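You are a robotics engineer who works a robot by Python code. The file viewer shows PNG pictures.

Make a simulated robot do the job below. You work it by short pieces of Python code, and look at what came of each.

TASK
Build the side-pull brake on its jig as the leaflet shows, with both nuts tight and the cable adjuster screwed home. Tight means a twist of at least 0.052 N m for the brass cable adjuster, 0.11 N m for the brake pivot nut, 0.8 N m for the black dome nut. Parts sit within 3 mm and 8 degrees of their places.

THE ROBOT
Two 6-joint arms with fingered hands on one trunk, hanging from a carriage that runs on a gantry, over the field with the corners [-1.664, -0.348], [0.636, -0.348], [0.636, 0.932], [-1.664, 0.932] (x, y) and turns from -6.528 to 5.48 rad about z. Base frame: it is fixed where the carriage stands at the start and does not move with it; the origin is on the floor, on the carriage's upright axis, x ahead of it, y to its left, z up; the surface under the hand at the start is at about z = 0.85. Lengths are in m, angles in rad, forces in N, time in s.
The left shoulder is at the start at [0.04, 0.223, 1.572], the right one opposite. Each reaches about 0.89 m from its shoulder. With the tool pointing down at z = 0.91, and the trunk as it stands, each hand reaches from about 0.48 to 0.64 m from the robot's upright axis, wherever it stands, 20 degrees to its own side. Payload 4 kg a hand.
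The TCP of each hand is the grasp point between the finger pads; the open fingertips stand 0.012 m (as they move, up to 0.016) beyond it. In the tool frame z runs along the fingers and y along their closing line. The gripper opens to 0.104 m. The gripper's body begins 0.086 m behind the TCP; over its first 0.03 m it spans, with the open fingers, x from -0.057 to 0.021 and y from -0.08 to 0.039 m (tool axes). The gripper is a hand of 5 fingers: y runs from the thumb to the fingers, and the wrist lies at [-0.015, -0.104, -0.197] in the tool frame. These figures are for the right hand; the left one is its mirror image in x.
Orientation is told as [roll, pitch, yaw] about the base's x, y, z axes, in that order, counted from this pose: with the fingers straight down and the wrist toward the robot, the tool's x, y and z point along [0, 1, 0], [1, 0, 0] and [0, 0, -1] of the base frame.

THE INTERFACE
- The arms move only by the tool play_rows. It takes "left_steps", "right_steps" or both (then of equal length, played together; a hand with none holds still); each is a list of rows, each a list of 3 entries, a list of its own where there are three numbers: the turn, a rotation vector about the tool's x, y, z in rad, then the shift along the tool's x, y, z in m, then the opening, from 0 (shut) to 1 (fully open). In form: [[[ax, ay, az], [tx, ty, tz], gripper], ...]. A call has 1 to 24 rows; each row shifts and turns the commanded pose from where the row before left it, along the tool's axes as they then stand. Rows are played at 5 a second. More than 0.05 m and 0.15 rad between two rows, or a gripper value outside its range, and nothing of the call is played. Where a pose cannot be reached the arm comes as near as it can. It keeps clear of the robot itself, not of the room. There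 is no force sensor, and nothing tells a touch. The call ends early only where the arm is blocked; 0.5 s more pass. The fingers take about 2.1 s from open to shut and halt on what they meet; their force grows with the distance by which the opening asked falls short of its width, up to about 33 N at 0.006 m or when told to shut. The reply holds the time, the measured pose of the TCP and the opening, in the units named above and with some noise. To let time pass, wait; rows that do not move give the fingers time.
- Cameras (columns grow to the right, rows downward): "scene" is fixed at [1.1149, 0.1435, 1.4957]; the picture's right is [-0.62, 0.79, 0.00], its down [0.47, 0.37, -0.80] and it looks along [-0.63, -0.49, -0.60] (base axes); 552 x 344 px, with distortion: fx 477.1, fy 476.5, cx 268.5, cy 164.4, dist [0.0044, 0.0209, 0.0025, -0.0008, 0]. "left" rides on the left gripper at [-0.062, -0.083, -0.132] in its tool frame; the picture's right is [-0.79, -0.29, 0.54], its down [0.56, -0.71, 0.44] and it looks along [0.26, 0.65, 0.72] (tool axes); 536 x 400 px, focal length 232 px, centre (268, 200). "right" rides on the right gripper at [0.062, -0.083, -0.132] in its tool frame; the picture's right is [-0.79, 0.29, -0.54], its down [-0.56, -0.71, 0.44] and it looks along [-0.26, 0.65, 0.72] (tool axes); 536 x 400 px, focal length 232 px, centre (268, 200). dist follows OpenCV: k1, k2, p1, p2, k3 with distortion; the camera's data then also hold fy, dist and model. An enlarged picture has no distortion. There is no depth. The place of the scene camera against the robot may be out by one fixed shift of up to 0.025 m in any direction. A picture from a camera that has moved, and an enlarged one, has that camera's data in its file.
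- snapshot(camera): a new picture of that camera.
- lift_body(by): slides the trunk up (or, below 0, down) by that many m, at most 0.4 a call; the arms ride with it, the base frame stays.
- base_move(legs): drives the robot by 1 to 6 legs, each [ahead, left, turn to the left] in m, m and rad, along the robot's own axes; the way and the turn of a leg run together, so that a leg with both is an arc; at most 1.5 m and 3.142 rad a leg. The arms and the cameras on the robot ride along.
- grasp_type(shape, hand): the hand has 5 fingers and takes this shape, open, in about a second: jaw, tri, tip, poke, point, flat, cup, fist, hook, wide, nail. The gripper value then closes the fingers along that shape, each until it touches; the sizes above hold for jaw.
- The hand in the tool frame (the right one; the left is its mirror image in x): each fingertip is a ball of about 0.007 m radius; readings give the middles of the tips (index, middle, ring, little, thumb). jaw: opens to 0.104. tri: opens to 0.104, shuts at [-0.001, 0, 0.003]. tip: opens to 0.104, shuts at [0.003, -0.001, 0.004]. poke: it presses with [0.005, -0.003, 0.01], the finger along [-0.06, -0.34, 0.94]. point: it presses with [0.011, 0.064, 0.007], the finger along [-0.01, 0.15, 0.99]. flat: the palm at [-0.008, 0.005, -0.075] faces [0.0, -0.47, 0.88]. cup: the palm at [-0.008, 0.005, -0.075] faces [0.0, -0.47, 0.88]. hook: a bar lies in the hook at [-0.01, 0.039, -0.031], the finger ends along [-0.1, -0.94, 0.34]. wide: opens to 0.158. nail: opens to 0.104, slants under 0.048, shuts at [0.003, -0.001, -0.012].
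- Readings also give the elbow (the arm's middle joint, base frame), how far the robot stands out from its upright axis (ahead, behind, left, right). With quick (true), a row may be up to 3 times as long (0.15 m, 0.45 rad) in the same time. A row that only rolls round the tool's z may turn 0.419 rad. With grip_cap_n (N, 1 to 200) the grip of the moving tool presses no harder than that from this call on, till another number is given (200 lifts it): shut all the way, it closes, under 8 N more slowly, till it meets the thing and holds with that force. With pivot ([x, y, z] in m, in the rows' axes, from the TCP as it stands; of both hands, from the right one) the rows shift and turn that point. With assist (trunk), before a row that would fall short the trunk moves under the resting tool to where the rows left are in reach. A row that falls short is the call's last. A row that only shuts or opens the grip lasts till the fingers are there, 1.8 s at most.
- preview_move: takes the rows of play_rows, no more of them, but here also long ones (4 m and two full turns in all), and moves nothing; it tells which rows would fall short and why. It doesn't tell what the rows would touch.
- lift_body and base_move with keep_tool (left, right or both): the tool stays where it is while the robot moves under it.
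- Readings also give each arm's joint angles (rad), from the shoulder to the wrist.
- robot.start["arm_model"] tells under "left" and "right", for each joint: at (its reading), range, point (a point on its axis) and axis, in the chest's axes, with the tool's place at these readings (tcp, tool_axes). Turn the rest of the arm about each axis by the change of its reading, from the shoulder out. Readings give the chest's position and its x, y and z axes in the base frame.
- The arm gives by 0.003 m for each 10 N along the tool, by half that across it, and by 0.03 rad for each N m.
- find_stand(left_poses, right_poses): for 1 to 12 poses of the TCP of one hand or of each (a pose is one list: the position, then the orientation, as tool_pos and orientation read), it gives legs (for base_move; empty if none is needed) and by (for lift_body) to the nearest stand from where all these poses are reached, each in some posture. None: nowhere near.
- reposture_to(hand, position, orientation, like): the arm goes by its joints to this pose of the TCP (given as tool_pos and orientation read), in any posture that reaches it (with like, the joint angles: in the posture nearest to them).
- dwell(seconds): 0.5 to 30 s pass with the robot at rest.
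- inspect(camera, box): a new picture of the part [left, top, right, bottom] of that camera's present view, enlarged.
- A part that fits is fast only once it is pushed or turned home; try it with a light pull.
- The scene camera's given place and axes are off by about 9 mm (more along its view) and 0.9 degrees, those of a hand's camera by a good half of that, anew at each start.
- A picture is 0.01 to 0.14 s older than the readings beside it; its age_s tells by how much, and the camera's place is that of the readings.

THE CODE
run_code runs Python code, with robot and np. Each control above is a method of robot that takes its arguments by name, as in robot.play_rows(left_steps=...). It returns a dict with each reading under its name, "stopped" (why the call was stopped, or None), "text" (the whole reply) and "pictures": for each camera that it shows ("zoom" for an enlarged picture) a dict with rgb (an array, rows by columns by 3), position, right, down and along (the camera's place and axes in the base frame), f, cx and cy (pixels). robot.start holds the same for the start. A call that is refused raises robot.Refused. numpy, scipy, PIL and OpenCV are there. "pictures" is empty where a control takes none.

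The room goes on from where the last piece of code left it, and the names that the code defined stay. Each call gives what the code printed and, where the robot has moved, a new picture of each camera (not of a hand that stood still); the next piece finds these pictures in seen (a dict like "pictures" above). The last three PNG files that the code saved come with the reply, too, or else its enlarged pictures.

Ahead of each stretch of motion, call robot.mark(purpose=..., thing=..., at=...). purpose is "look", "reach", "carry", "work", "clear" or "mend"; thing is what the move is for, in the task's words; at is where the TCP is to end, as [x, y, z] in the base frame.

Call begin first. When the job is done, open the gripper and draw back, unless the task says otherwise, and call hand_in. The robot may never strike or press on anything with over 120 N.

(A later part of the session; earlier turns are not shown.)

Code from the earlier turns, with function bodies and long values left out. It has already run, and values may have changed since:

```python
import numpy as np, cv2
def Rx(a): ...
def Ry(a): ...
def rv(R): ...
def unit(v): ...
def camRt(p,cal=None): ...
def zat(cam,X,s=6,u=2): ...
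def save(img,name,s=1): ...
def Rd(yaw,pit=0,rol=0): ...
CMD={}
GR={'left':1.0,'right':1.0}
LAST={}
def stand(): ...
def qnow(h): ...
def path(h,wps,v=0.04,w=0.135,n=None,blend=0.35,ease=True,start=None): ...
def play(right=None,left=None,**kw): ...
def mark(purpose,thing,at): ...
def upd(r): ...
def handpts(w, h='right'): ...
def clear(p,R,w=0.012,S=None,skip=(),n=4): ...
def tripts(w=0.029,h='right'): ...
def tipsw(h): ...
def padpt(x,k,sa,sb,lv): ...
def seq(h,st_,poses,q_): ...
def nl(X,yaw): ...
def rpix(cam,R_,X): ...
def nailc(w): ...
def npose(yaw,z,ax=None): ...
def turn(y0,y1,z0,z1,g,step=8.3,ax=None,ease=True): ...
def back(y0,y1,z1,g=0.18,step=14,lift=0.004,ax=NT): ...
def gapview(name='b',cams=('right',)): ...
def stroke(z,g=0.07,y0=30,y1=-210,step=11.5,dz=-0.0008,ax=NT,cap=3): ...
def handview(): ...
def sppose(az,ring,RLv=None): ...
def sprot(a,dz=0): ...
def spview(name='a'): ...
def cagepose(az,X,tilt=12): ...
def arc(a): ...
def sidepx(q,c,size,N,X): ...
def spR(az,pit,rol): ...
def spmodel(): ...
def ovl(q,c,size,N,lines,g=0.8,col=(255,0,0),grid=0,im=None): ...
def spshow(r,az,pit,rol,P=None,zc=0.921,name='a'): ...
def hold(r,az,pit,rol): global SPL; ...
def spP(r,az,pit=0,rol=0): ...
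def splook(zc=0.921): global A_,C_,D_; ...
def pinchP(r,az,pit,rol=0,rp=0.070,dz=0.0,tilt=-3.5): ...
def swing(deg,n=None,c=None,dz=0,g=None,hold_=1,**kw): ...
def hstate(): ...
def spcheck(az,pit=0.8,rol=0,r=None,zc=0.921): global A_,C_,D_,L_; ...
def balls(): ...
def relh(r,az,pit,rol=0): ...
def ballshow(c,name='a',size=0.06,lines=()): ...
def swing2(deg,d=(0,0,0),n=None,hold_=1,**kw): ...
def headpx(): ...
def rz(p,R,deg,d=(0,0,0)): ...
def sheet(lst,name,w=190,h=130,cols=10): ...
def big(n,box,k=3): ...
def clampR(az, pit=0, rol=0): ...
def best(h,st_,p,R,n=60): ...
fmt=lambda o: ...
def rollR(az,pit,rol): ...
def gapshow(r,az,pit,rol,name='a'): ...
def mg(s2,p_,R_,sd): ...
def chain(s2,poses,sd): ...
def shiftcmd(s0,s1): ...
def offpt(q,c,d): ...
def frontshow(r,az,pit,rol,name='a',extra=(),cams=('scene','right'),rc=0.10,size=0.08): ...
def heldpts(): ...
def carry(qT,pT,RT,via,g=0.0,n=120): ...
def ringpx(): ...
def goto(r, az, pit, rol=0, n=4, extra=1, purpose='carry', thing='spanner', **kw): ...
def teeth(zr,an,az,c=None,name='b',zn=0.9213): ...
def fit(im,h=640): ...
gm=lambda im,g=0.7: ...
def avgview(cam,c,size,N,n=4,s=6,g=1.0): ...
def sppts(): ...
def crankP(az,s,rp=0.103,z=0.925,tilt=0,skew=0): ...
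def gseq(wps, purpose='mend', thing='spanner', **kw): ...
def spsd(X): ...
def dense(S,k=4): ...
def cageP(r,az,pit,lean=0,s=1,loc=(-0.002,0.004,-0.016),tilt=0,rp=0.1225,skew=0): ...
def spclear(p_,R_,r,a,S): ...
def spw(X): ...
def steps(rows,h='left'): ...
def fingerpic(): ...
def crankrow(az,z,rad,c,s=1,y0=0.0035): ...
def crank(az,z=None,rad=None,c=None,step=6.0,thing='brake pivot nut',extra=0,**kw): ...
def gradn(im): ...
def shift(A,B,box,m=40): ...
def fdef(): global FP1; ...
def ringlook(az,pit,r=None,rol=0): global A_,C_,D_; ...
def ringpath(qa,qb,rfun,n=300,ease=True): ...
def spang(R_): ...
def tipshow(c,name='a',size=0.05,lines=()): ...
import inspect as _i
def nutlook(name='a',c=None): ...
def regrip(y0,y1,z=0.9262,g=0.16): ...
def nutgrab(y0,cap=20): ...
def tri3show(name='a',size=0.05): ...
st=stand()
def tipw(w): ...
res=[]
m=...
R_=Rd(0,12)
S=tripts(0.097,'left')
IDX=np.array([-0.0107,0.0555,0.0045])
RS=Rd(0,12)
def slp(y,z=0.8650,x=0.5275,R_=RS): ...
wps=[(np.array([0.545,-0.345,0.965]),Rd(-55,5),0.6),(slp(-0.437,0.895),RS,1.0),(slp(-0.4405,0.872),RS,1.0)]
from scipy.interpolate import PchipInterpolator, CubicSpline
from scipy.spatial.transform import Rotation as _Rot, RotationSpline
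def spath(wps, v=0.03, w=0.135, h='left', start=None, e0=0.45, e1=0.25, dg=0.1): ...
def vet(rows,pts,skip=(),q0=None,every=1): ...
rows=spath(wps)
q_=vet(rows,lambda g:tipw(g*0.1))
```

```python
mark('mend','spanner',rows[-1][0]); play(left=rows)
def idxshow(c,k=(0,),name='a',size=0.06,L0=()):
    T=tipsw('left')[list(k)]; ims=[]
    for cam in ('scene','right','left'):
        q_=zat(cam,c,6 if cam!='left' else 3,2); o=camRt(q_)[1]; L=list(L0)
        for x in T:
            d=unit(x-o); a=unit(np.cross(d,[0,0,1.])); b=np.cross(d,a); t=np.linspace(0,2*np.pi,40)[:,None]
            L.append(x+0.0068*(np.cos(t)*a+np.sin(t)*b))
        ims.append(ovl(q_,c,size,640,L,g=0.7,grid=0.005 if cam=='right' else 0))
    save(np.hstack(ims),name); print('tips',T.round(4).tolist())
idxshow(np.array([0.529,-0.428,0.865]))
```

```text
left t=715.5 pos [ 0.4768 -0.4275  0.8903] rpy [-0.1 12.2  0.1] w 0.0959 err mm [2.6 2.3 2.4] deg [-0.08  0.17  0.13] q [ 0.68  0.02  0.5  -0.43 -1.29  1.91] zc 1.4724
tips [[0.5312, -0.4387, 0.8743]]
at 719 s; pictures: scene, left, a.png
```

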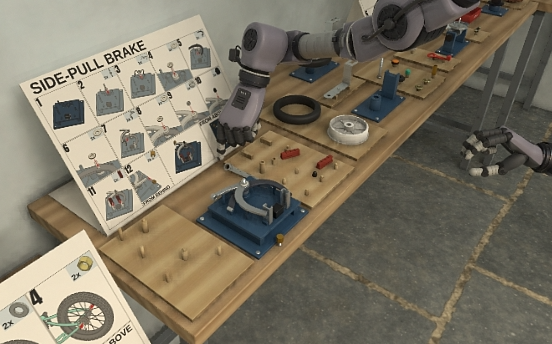

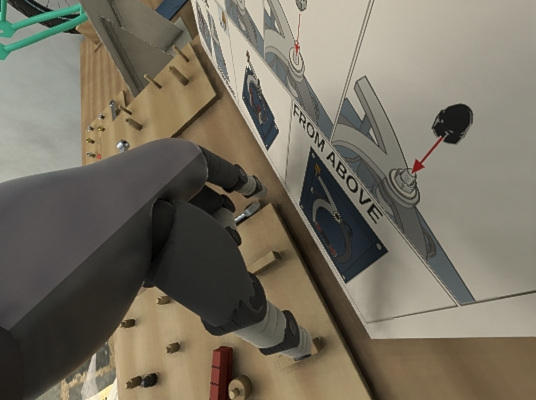

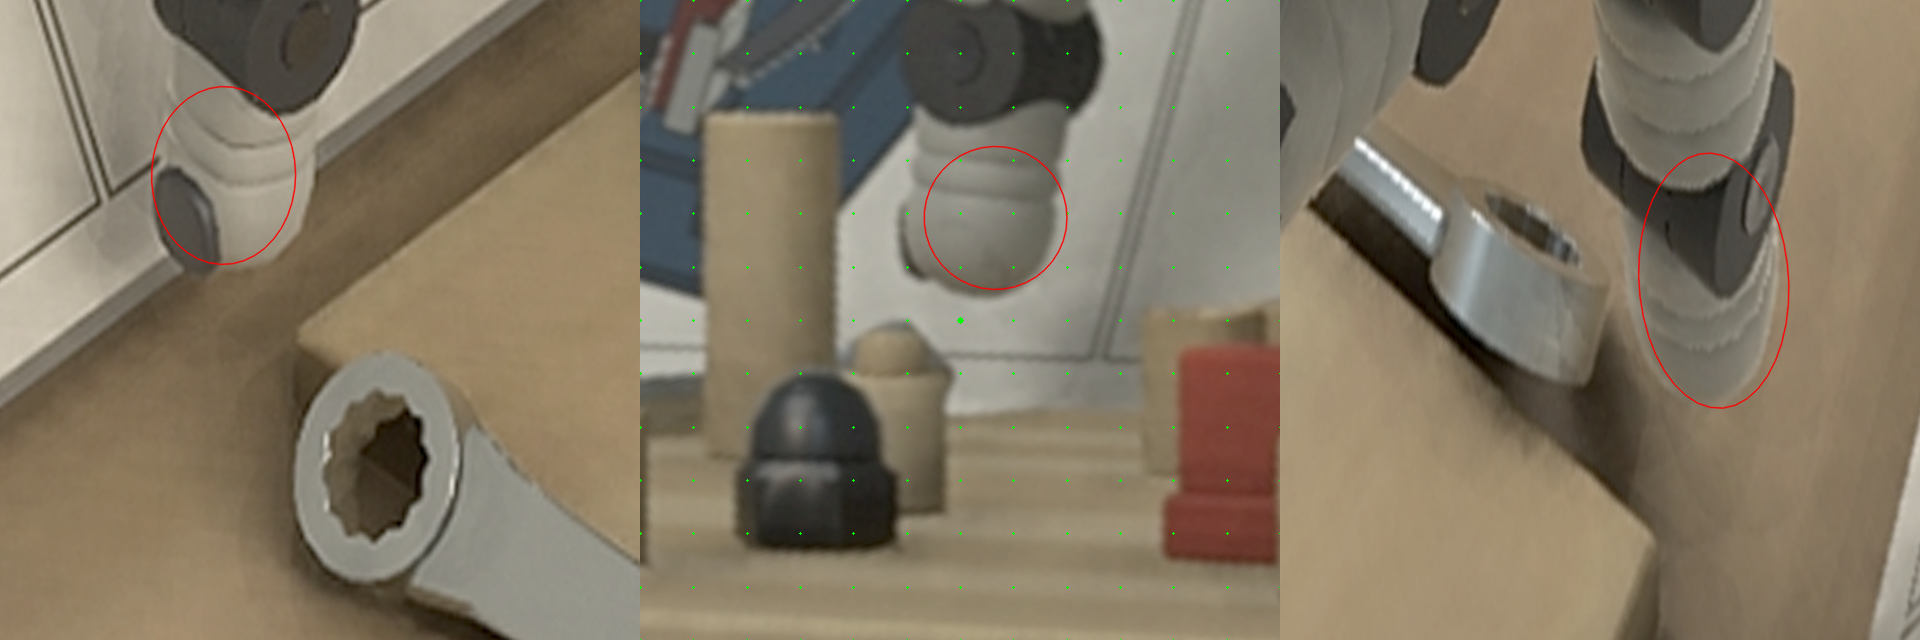

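```python
rows=spath([(slp(-0.4405,0.8645,0.5245),RS,1.0),(slp(-0.425,0.8637,0.5245),RS,1.0),(slp(-0.36,0.8637,0.5245),RS,1.0),(slp(-0.290,0.8637,0.5245),RS,1.0)],v=0.013)
print(len(rows)); mark('mend','spanner',rows[-1][0]); play(left=rows)
T=tipsw('left')[0]; gr=np.array([0.5305,T[1]+0.0145,0.858]); print(T,gr)
frontshow(gr,91,-0.5,50,name='b',rc=0.09,size=0.11)
idxshow(gr+[0,-0.005,0.005])
```

```text
15
left t=722.9 pos [ 0.4733 -0.2783  0.8821] rpy [-0.2 12.2  0.1] w 0.0958 err mm [2.1 1.  2.4] deg [-0.18  0.18  0.13] q [ 0.12 -0.05  1.34 -0.48 -1.56  1.81] zc 1.4724
[ 0.5277 -0.2896  0.8661] [ 0.5305 -0.2751  0.858 ]
tips [[0.5277, -0.2896, 0.8661]]
at 729 s; pictures: scene, left, b.png, a.png
```

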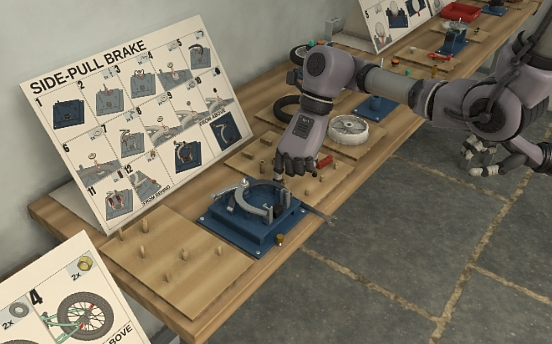

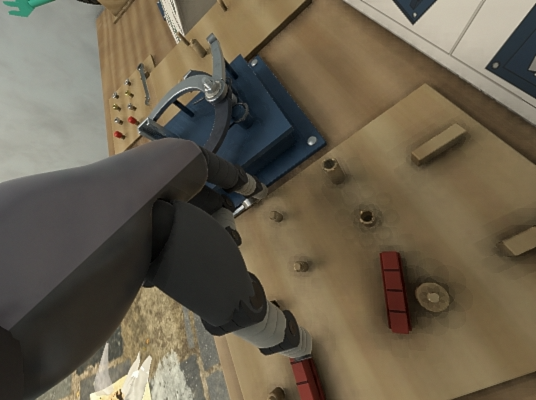

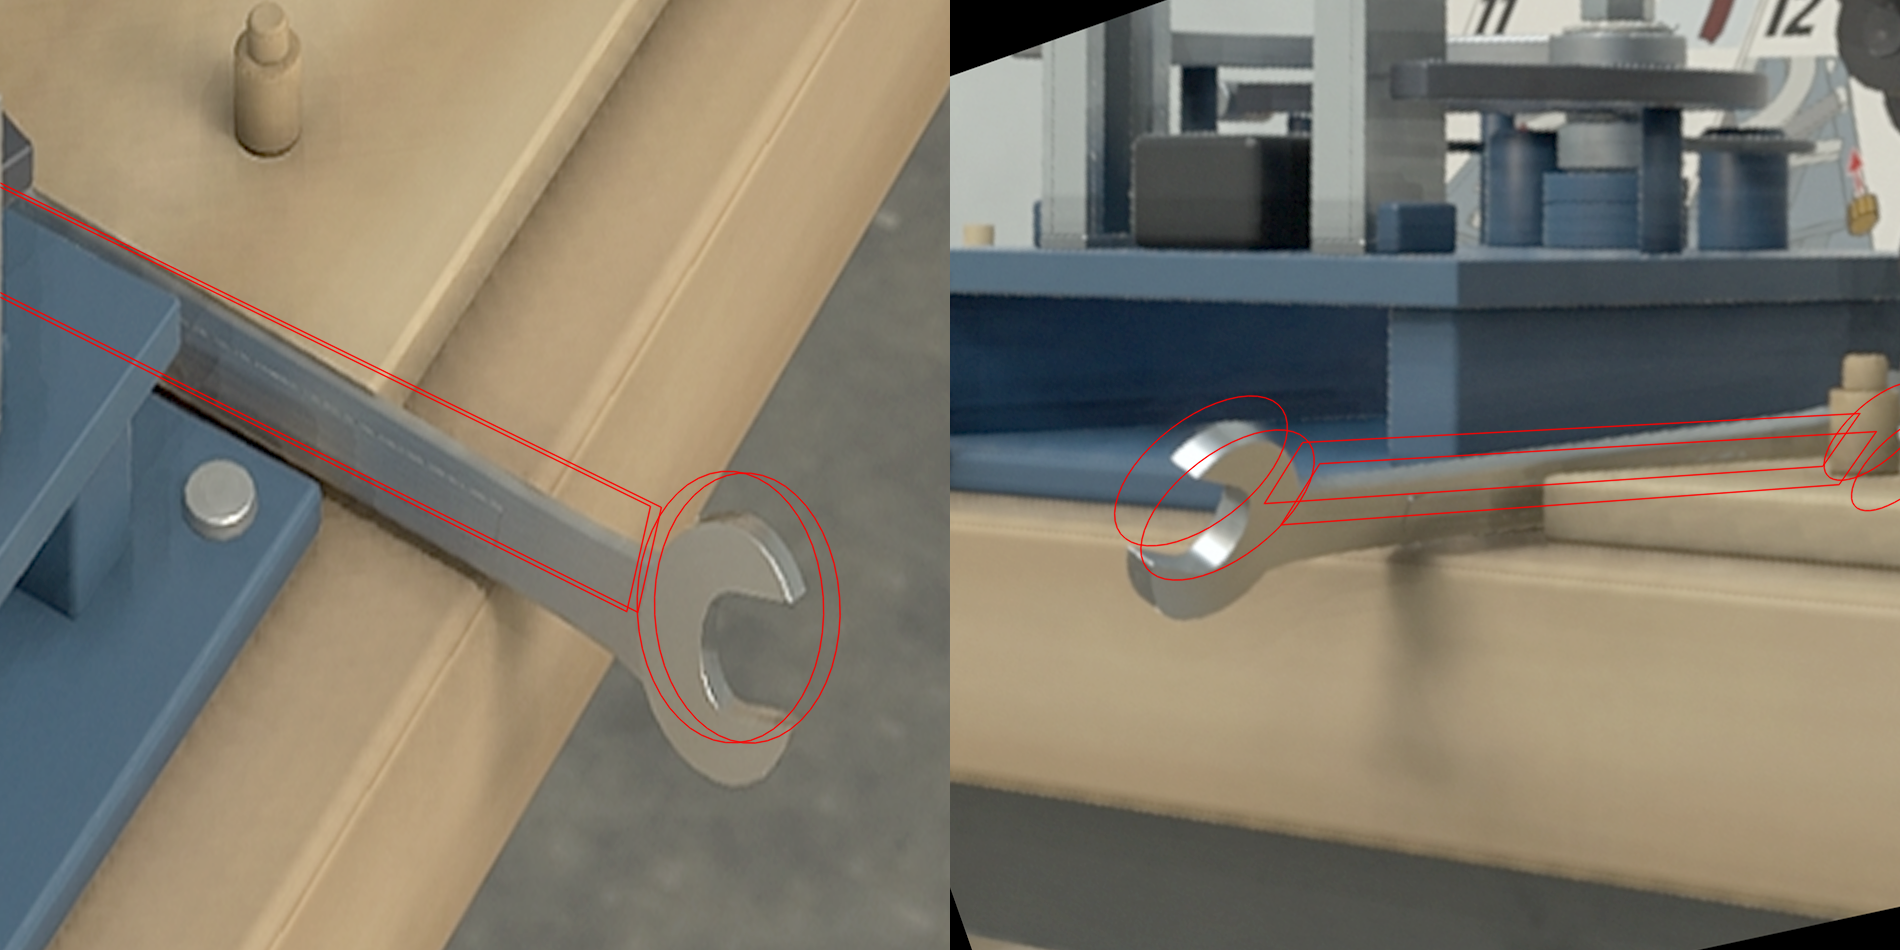

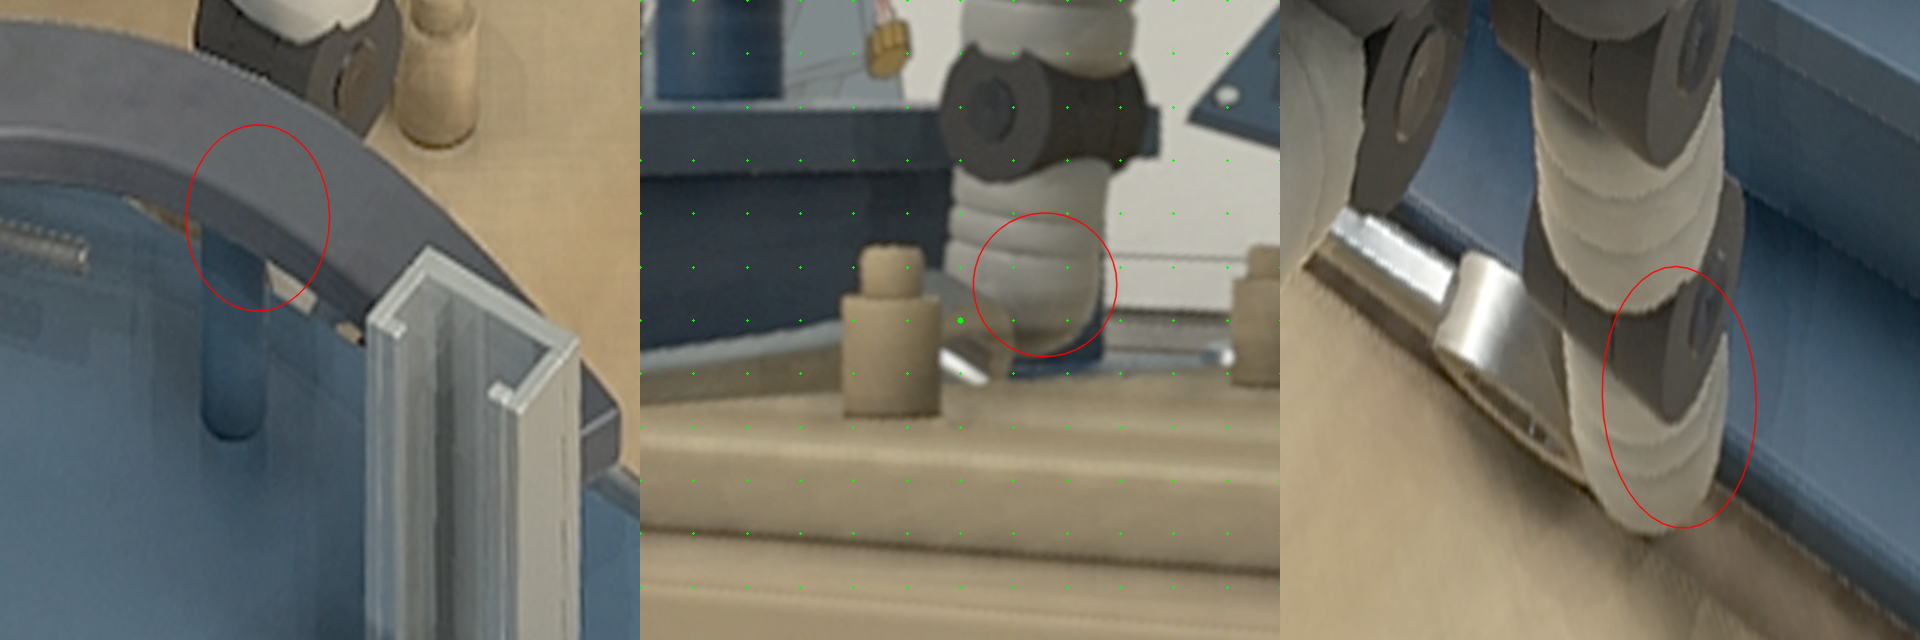

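```python
gr=np.array([0.5285,-0.2770,0.8608]); ga=(90.3,3.4,62)
frontshow(gr,*ga,name='b',rc=0.07,size=0.14)
frontshow(gr,*ga,name='a',rc=0.105,size=0.06)
```

```text
at 735 s; pictures: b.png, a.png
```

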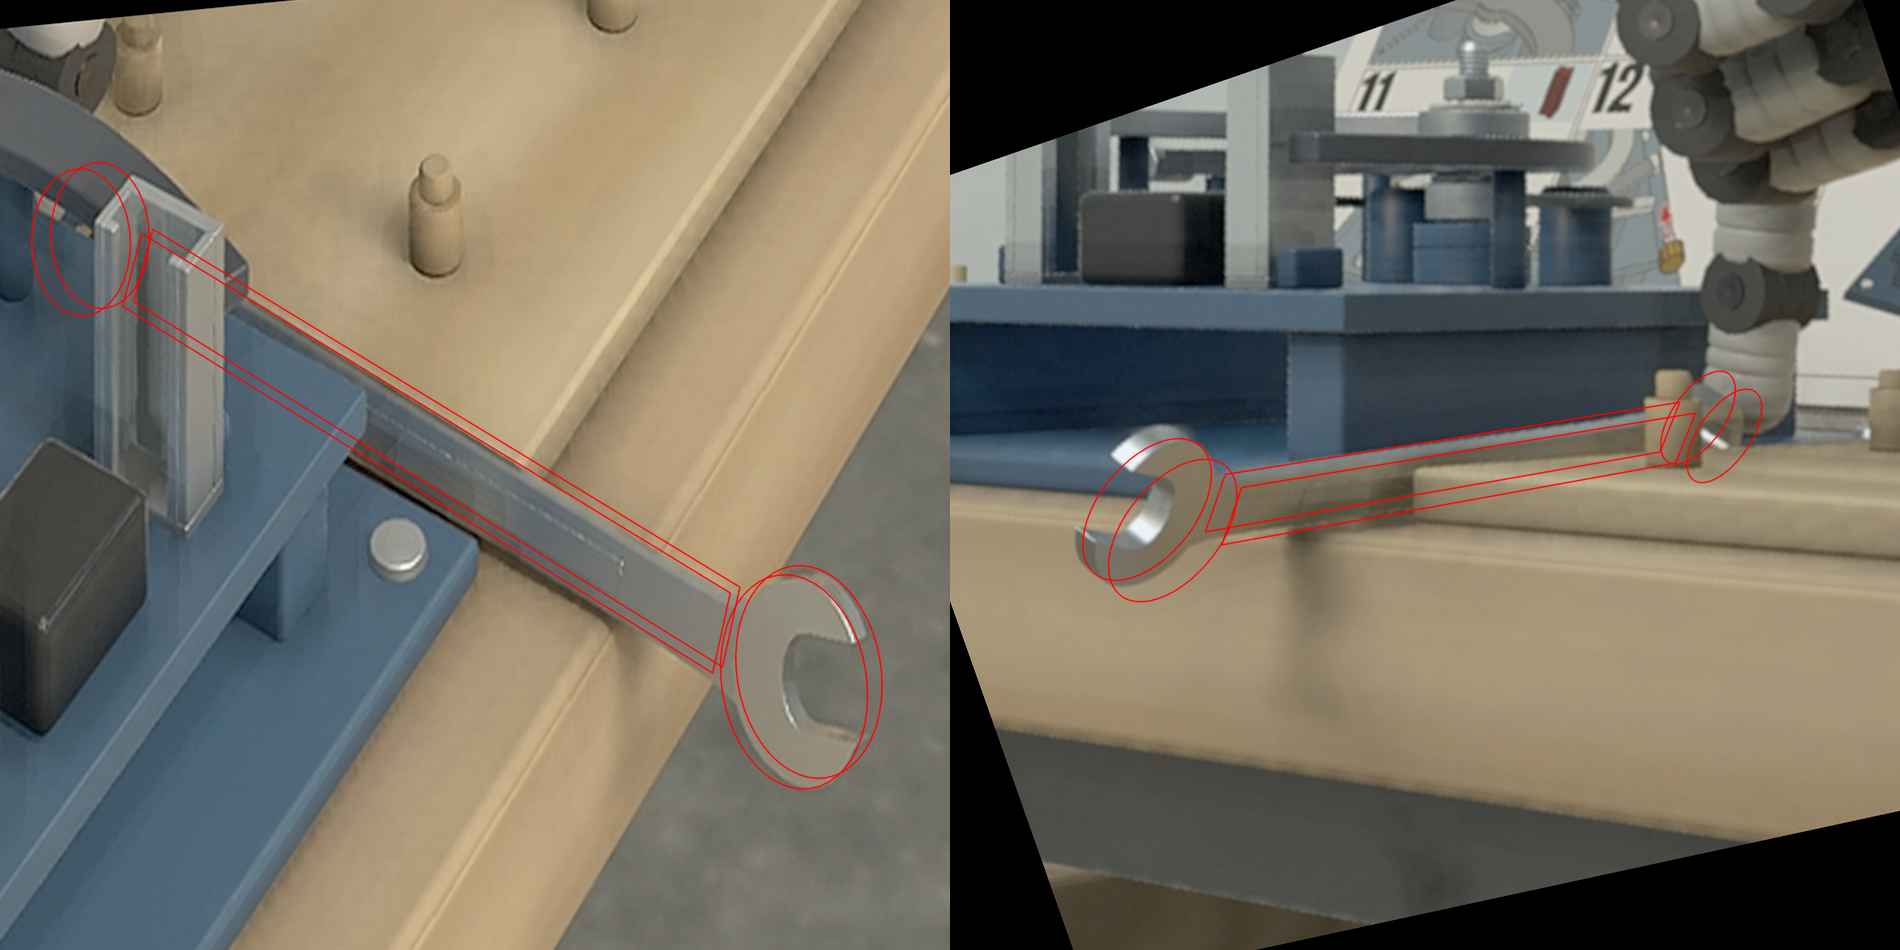

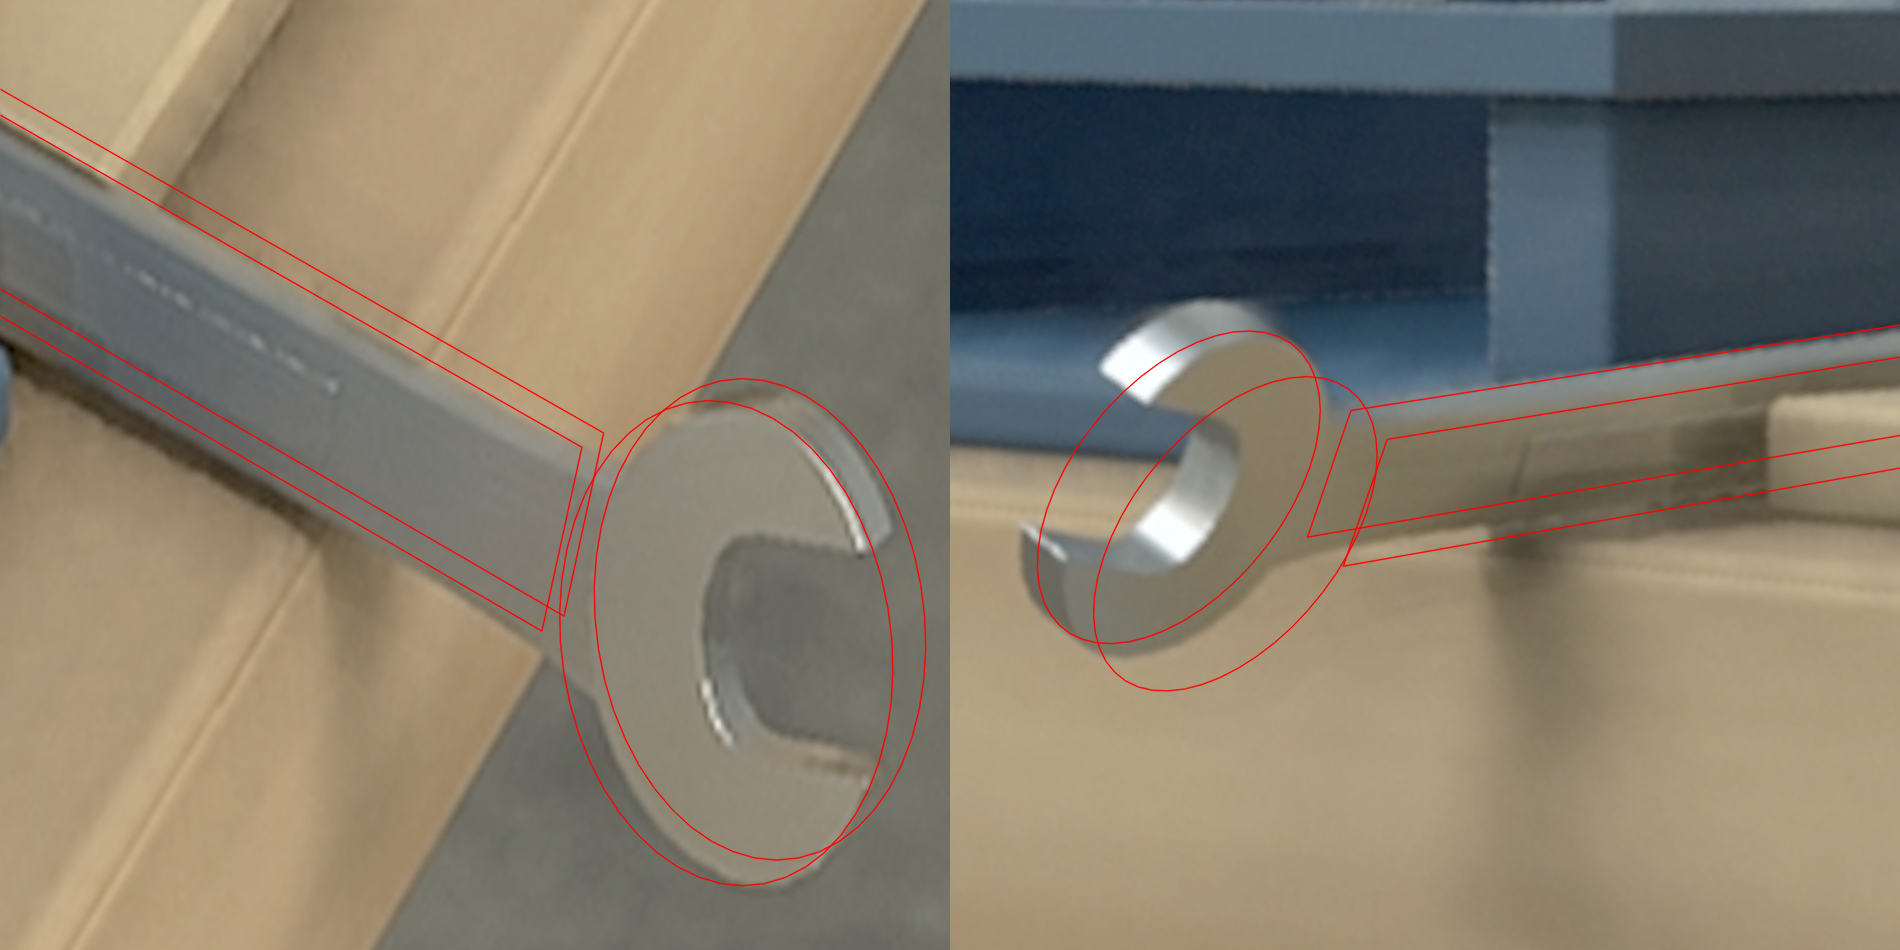

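```python
RC=Rd(0,-12)@Ry(0)  # pinch attitude
RC=Rx(np.radians(-2.5))@Rd(0,-12)
rows=[(slp(-0.2865,0.8637,0.5245),RS,1.0),(slp(-0.2825,0.8637,0.5245),RS,1.0)]
rows+=spath([(slp(-0.285,0.885,0.521),RS,1.0),(np.array([0.476,-0.235,0.925]),Rd(0,8),1.0),(np.array([0.505,-0.172,0.915]),Rd(0,-4),1.0)],v=0.025,start=rows[-1])
vet(rows,lambda g:tipw(g*0.1),skip=('spanner',))
mark('mend','spanner',rows[-1][0]); play(left=rows)
upd(robot.grasp_type(shape='tri',hand='left')); GR['left']=1.0
gr=np.array([0.5305,-0.2690,0.8612]); ga=(90,3.1,65)
frontshow(gr,*ga,name='a',rc=0.105,size=0.06)
```

```text
10 rows, step [0.024 0.073] min margin 0.01 q end [-0.17 -0.17  1.62 -0.87 -1.6   1.8 ]
  clear [(0.6, 'boards'), (0.6, 'boards'), (10.8, 'plate'), (17.9, 'darkarm'), (17.3, 'darkarm'), (18.5, 'darkarm'), (17.7, 'darkarm'), (20.9, 'darkarm'), (27.1, 'darkarm'), (30.7, 'darkarm')]
left t=737.8 pos [ 0.506  -0.1714  0.918 ] rpy [-0.2 -3.7  0.1] w 0.0958 err mm [1.  0.6 3. ] deg [-0.24  0.28  0.13] q [-0.18 -0.16  1.63 -0.86 -1.6   1.8 ] zc 1.4724
at 741 s; pictures: scene, left, a.png
```

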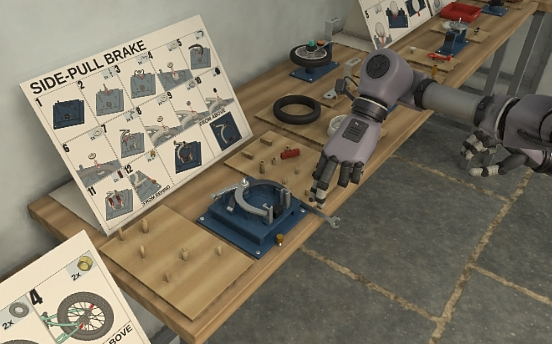

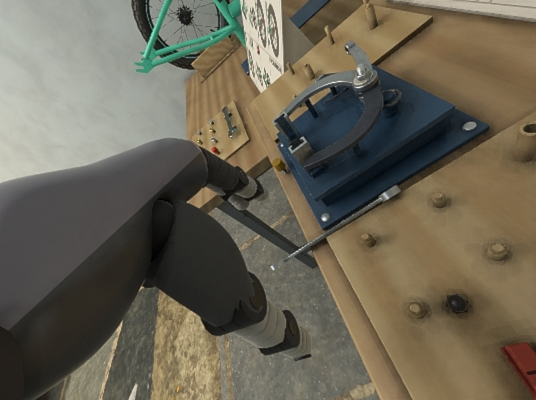

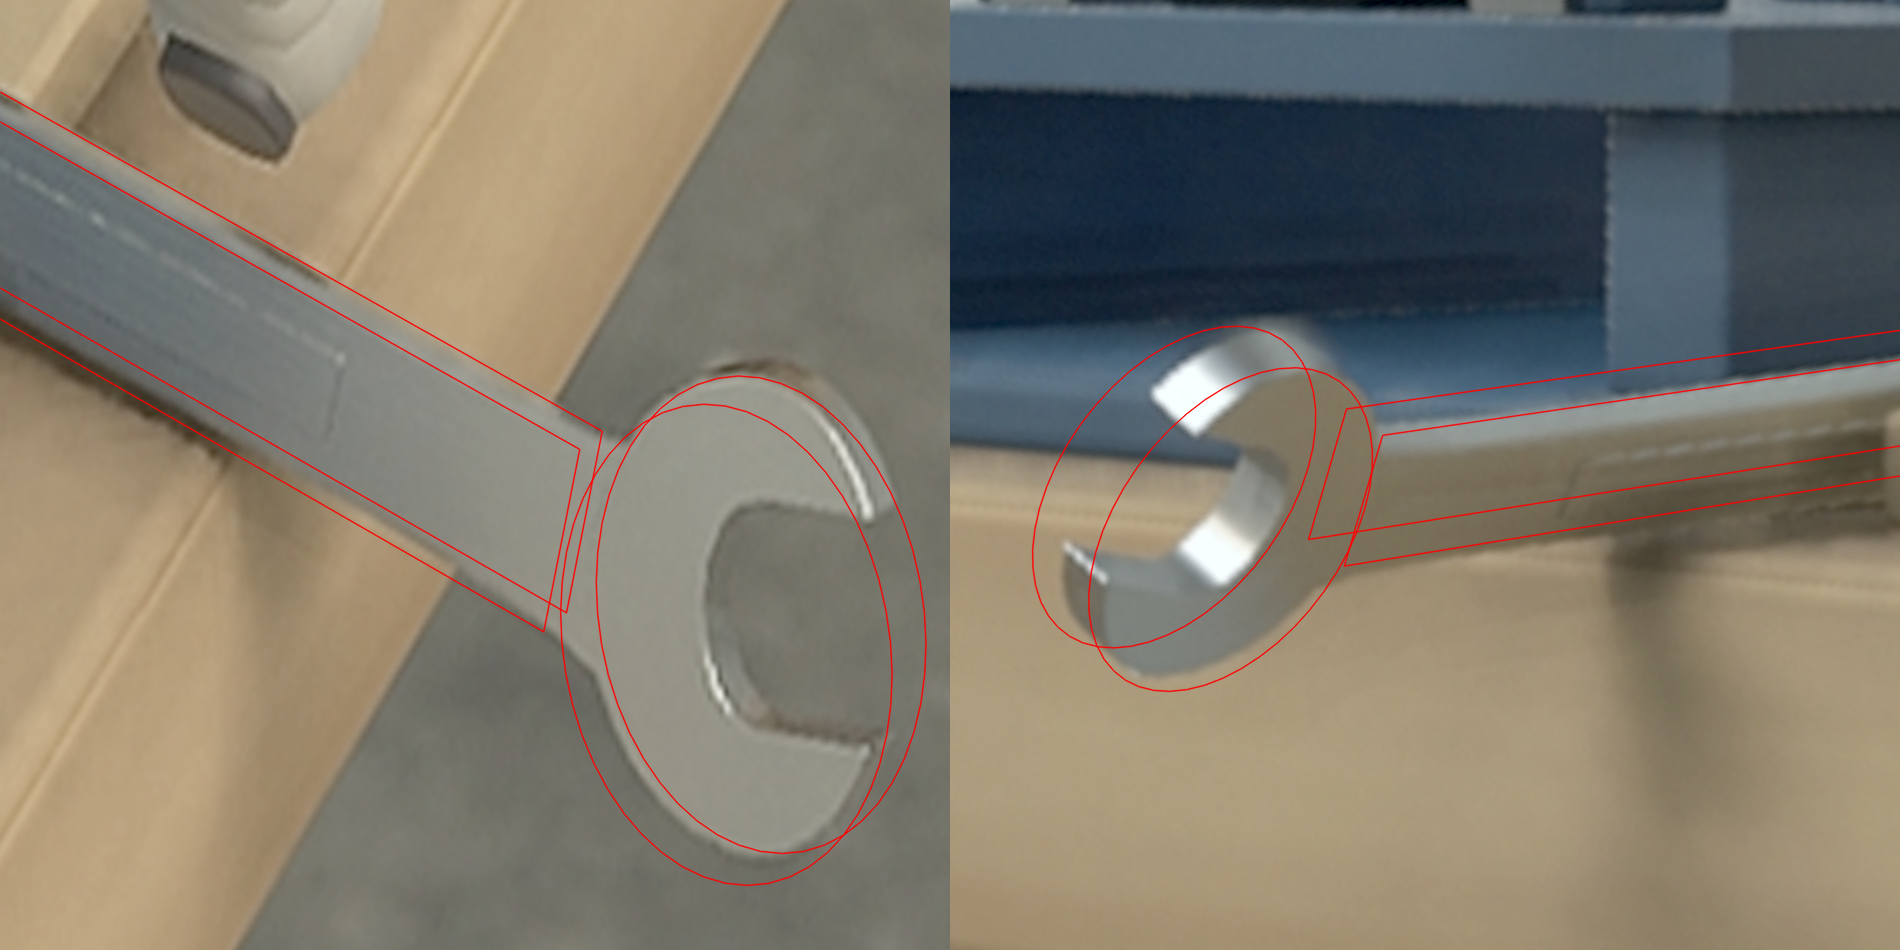

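```python
pC=np.array([0.5280,-0.1722,0.8552])
rows=spath([(pC+[-0.006,0.001,0.030],RC,0.45),(pC+[0,0.0005,0.008],RC,0.24),(pC,RC,0.23)],v=0.018)
vet(rows,lambda g:tripts(g*0.1,'left'),skip=('spanner',))
mark('reach','spanner',pC); play(left=rows)
gr=np.array([0.5298,-0.2708,0.8608])
frontshow(gr,*ga,name='a',rc=0.10,size=0.06,extra=balls()); relh(gr,*ga)
```

```text
11 rows, step [0.009 0.03 ] min margin 0.01 q end [-0.15 -0.13  1.32 -0.98 -1.45  2.06]
  clear [(30.5, 'darkarm'), (31.3, 'darkarm'), (32.0, 'darkarm'), (31.9, 'plate'), (29.4, 'plate'), (24.8, 'table'), (19.2, 'table'), (13.8, 'table'), (7.4, 'table'), (2.5, 'table'), (-0.8, 'table')]
left t=744.7 pos [ 0.5309 -0.172   0.8592] rpy [ -2.8 -12.1   0.7] w 0.0221 err mm [2.9 0.2 4. ] deg [-0.24 -0.09  0.09] q [-0.15 -0.12  1.33 -0.98 -1.46  2.05] zc 1.4724
idx,mid,thumb in spanner frame (mm)
 [[ 91.9  -2.7  15.7]
 [109.1  -1.9  15.3]
 [ 98.2   5.1  -5.7]] 0.0221
at 745 s; pictures: scene, left, a.png
```

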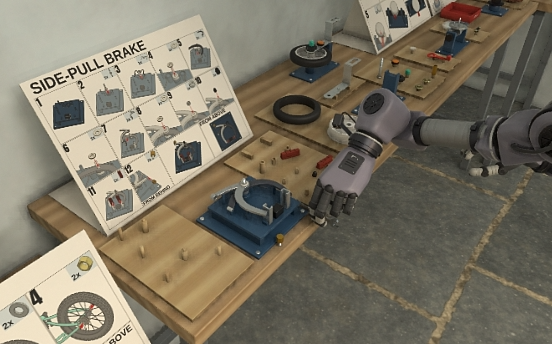

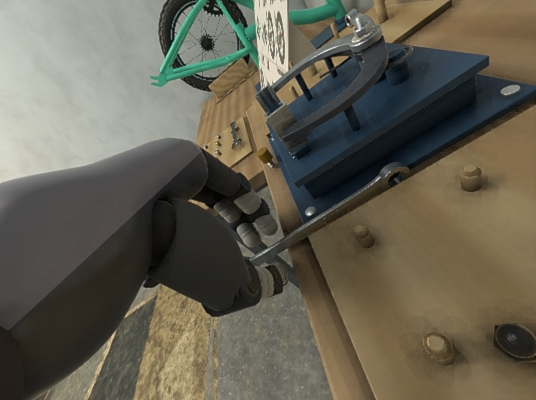

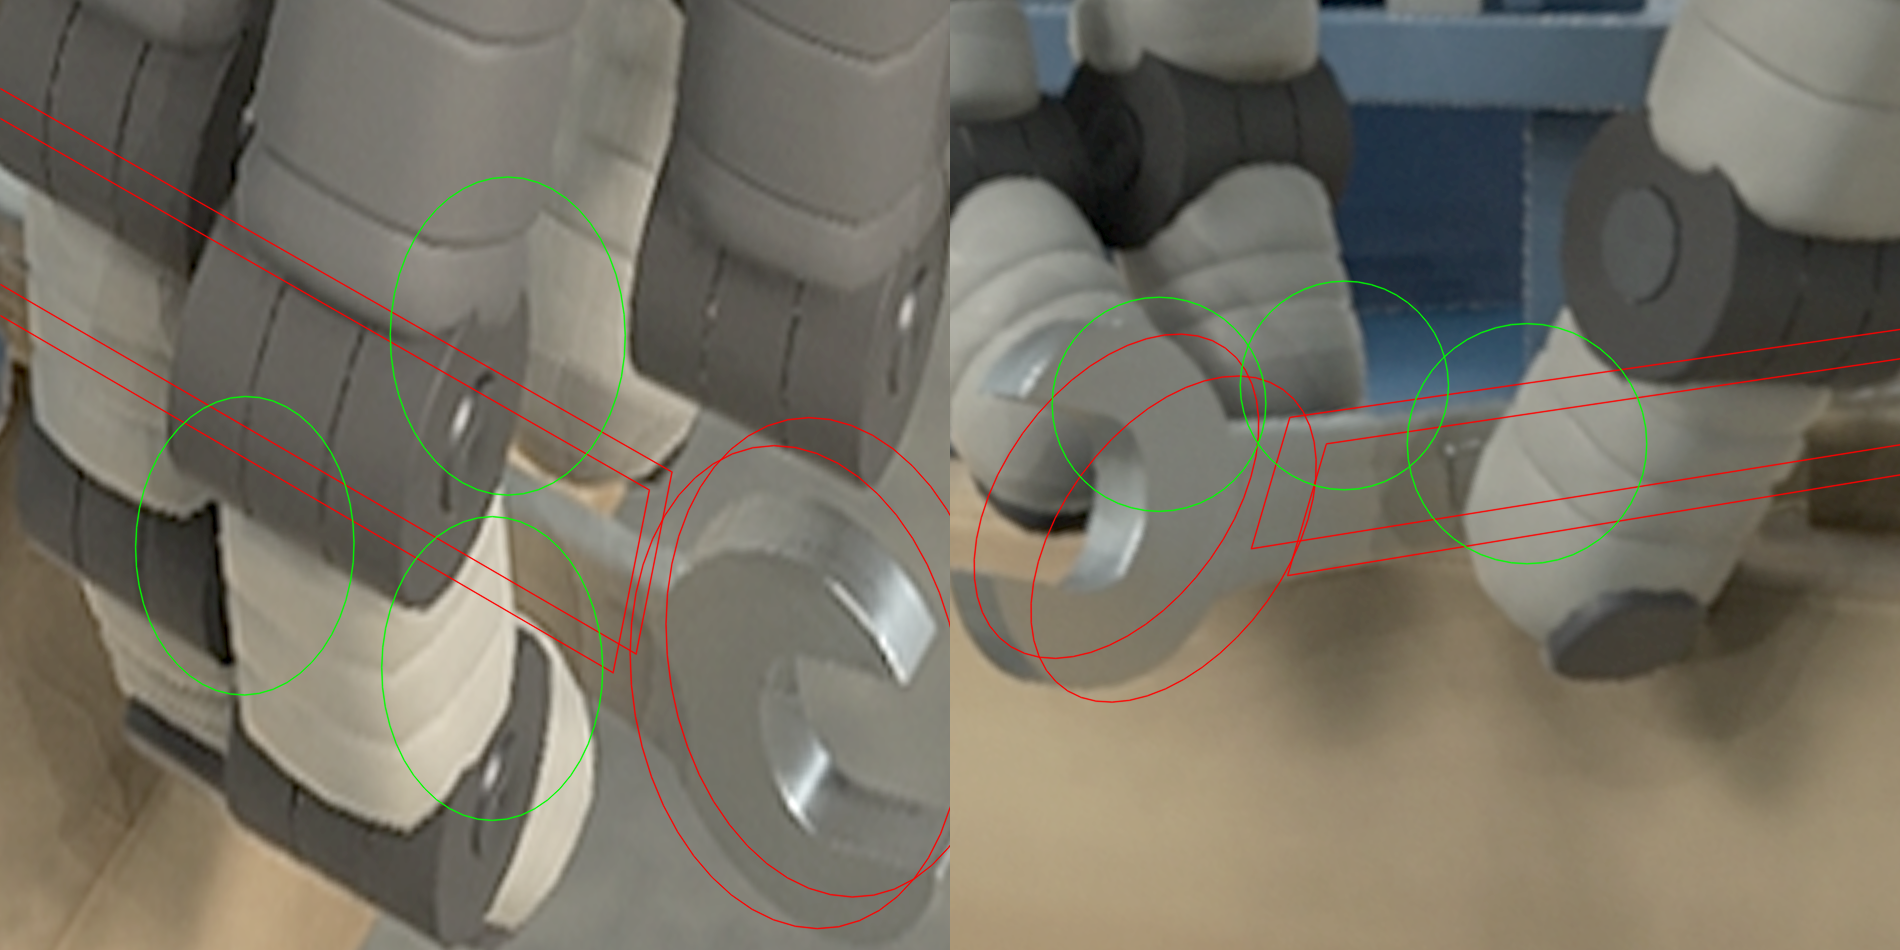

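```python
upd(robot.dwell(seconds=0.5)); print([LAST['left_fingertips'][i] for i in (0,1,4)])
gr=np.array([0.5305,-0.2705,0.8605]); ga=(88.5,3.0,95)
frontshow(gr,*ga,name='a',rc=0.10,size=0.07,extra=balls()); relh(gr,*ga)
frontshow(gr,*ga,name='b',rc=0.05,size=0.14,extra=balls(),cams=('left','right'))
```

```text
[[-0.0066, 0.0189, 0.0042], [0.0107, 0.019, 0.0037], [0.0006, -0.0213, 0.0028]]
idx,mid,thumb in spanner frame (mm)
 [[ 92.4   5.2  16.9]
 [109.7   5.8  16.4]
 [ 98.6  -5.3 -22.1]] 0.0258
at 745 s; pictures: scene, a.png, b.png
```

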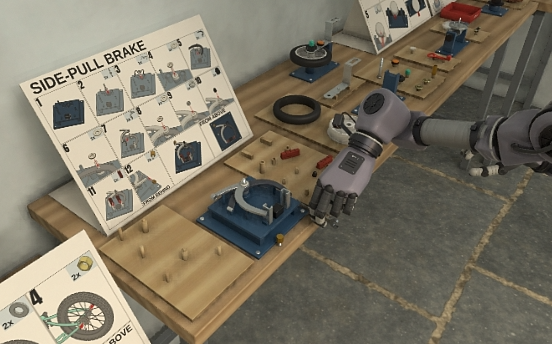

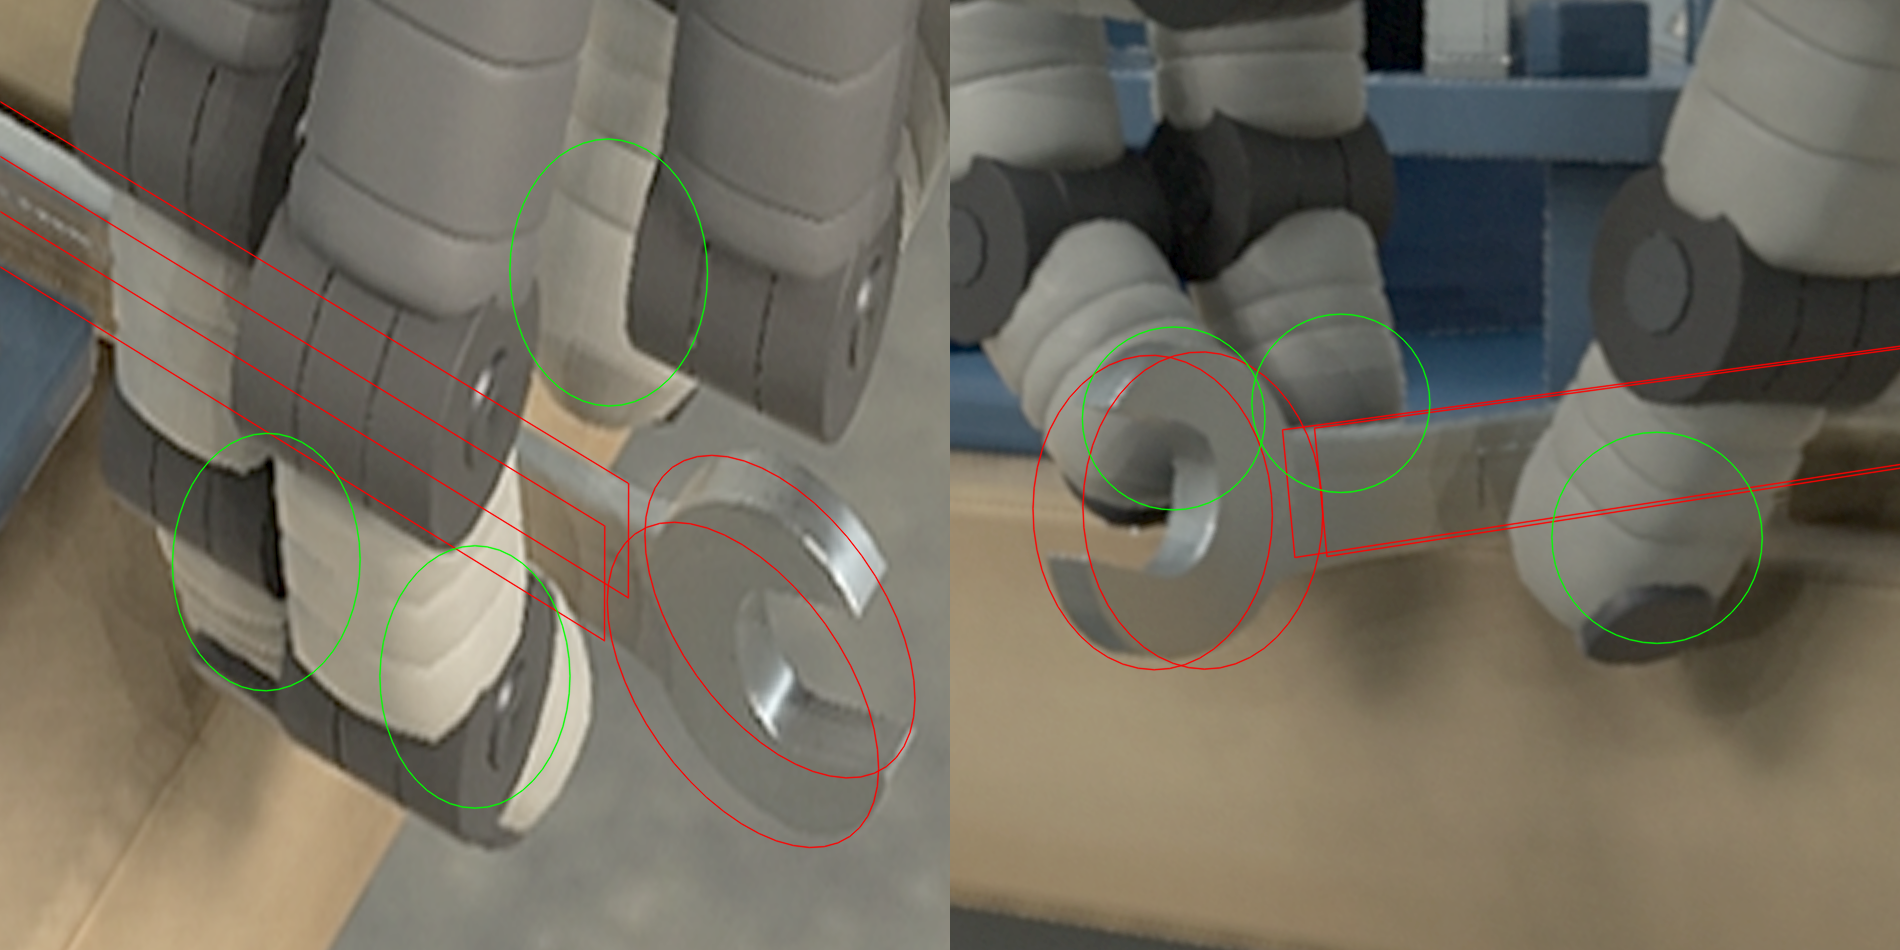

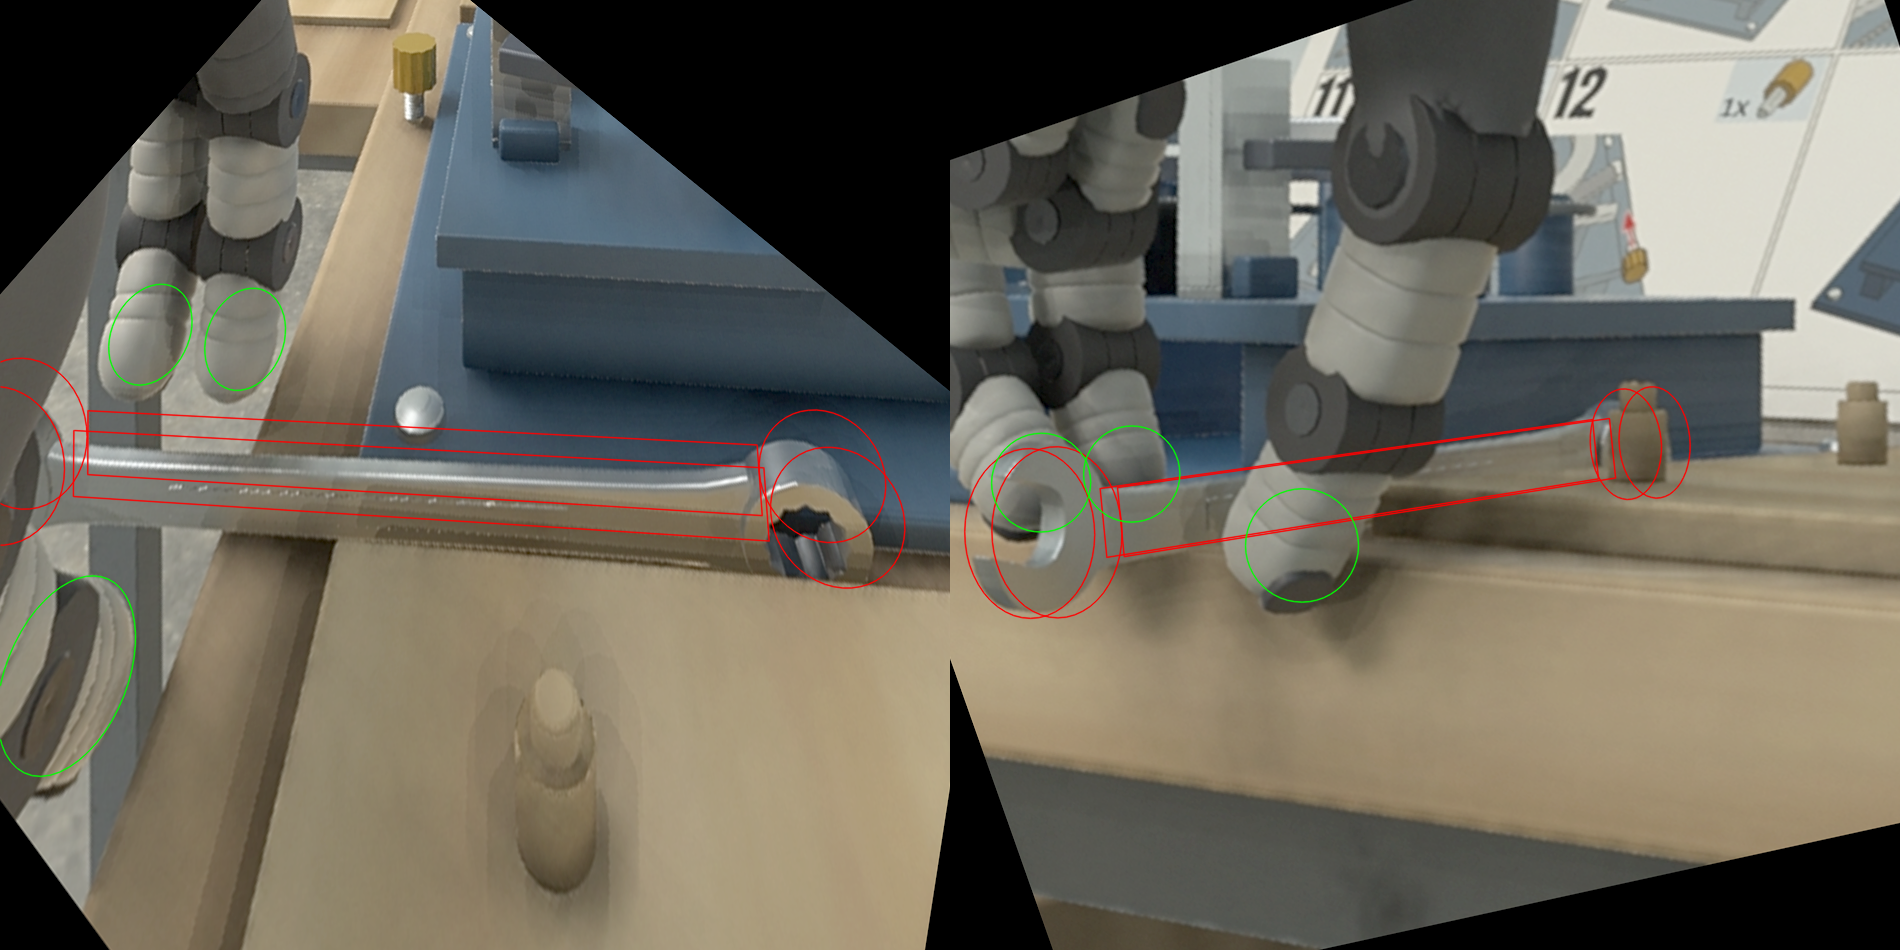

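```python
pC=pC+[0.0003,0.0013,-0.0027]
play(left=[(pC,RC,0.23),(pC,RC,0.23)],grip_cap_n=7)
play(left=[(pC,RC,0.0)]*6,grip_cap_n=7)
print([LAST['left_fingertips'][i] for i in (0,1,4)])
gr=np.array([0.5295,-0.2700,0.8605]); ga=(88.5,3.0,80)
frontshow(gr,*ga,name='a',rc=0.10,size=0.06,extra=balls()); relh(gr,*ga)
frontshow(gr,*ga,name='b',rc=0.07,size=0.13,extra=balls(),cams=('left','right'))
```

```text
left t=746.0 pos [ 0.5313 -0.1692  0.8558] rpy [ -2.8 -12.    0.6] w 0.0258 err mm [3.  1.7 3.3] deg [-0.2  -0.04  0.06] q [-0.16 -0.12  1.32 -0.98 -1.45  2.06] zc 1.4724
left t=748.7 pos [ 0.531  -0.1694  0.856 ] rpy [ -2.8 -12.    0.6] w 0.0 err mm [2.7 1.5 3.5] deg [-0.22 -0.02  0.04] q [-0.16 -0.12  1.32 -0.98 -1.45  2.06] zc 1.4724
[[-0.006, 0.0035, 0.0044], [0.0102, 0.0029, 0.0043], [0.001, -0.0103, 0.003]]
idx,mid,thumb in spanner frame (mm)
 [[ 94.8  -3.4   2.8]
 [111.   -3.1   1.8]
 [101.5  -2.4 -11.2]] 0.0
at 749 s; pictures: scene, left, a.png, b.png
```

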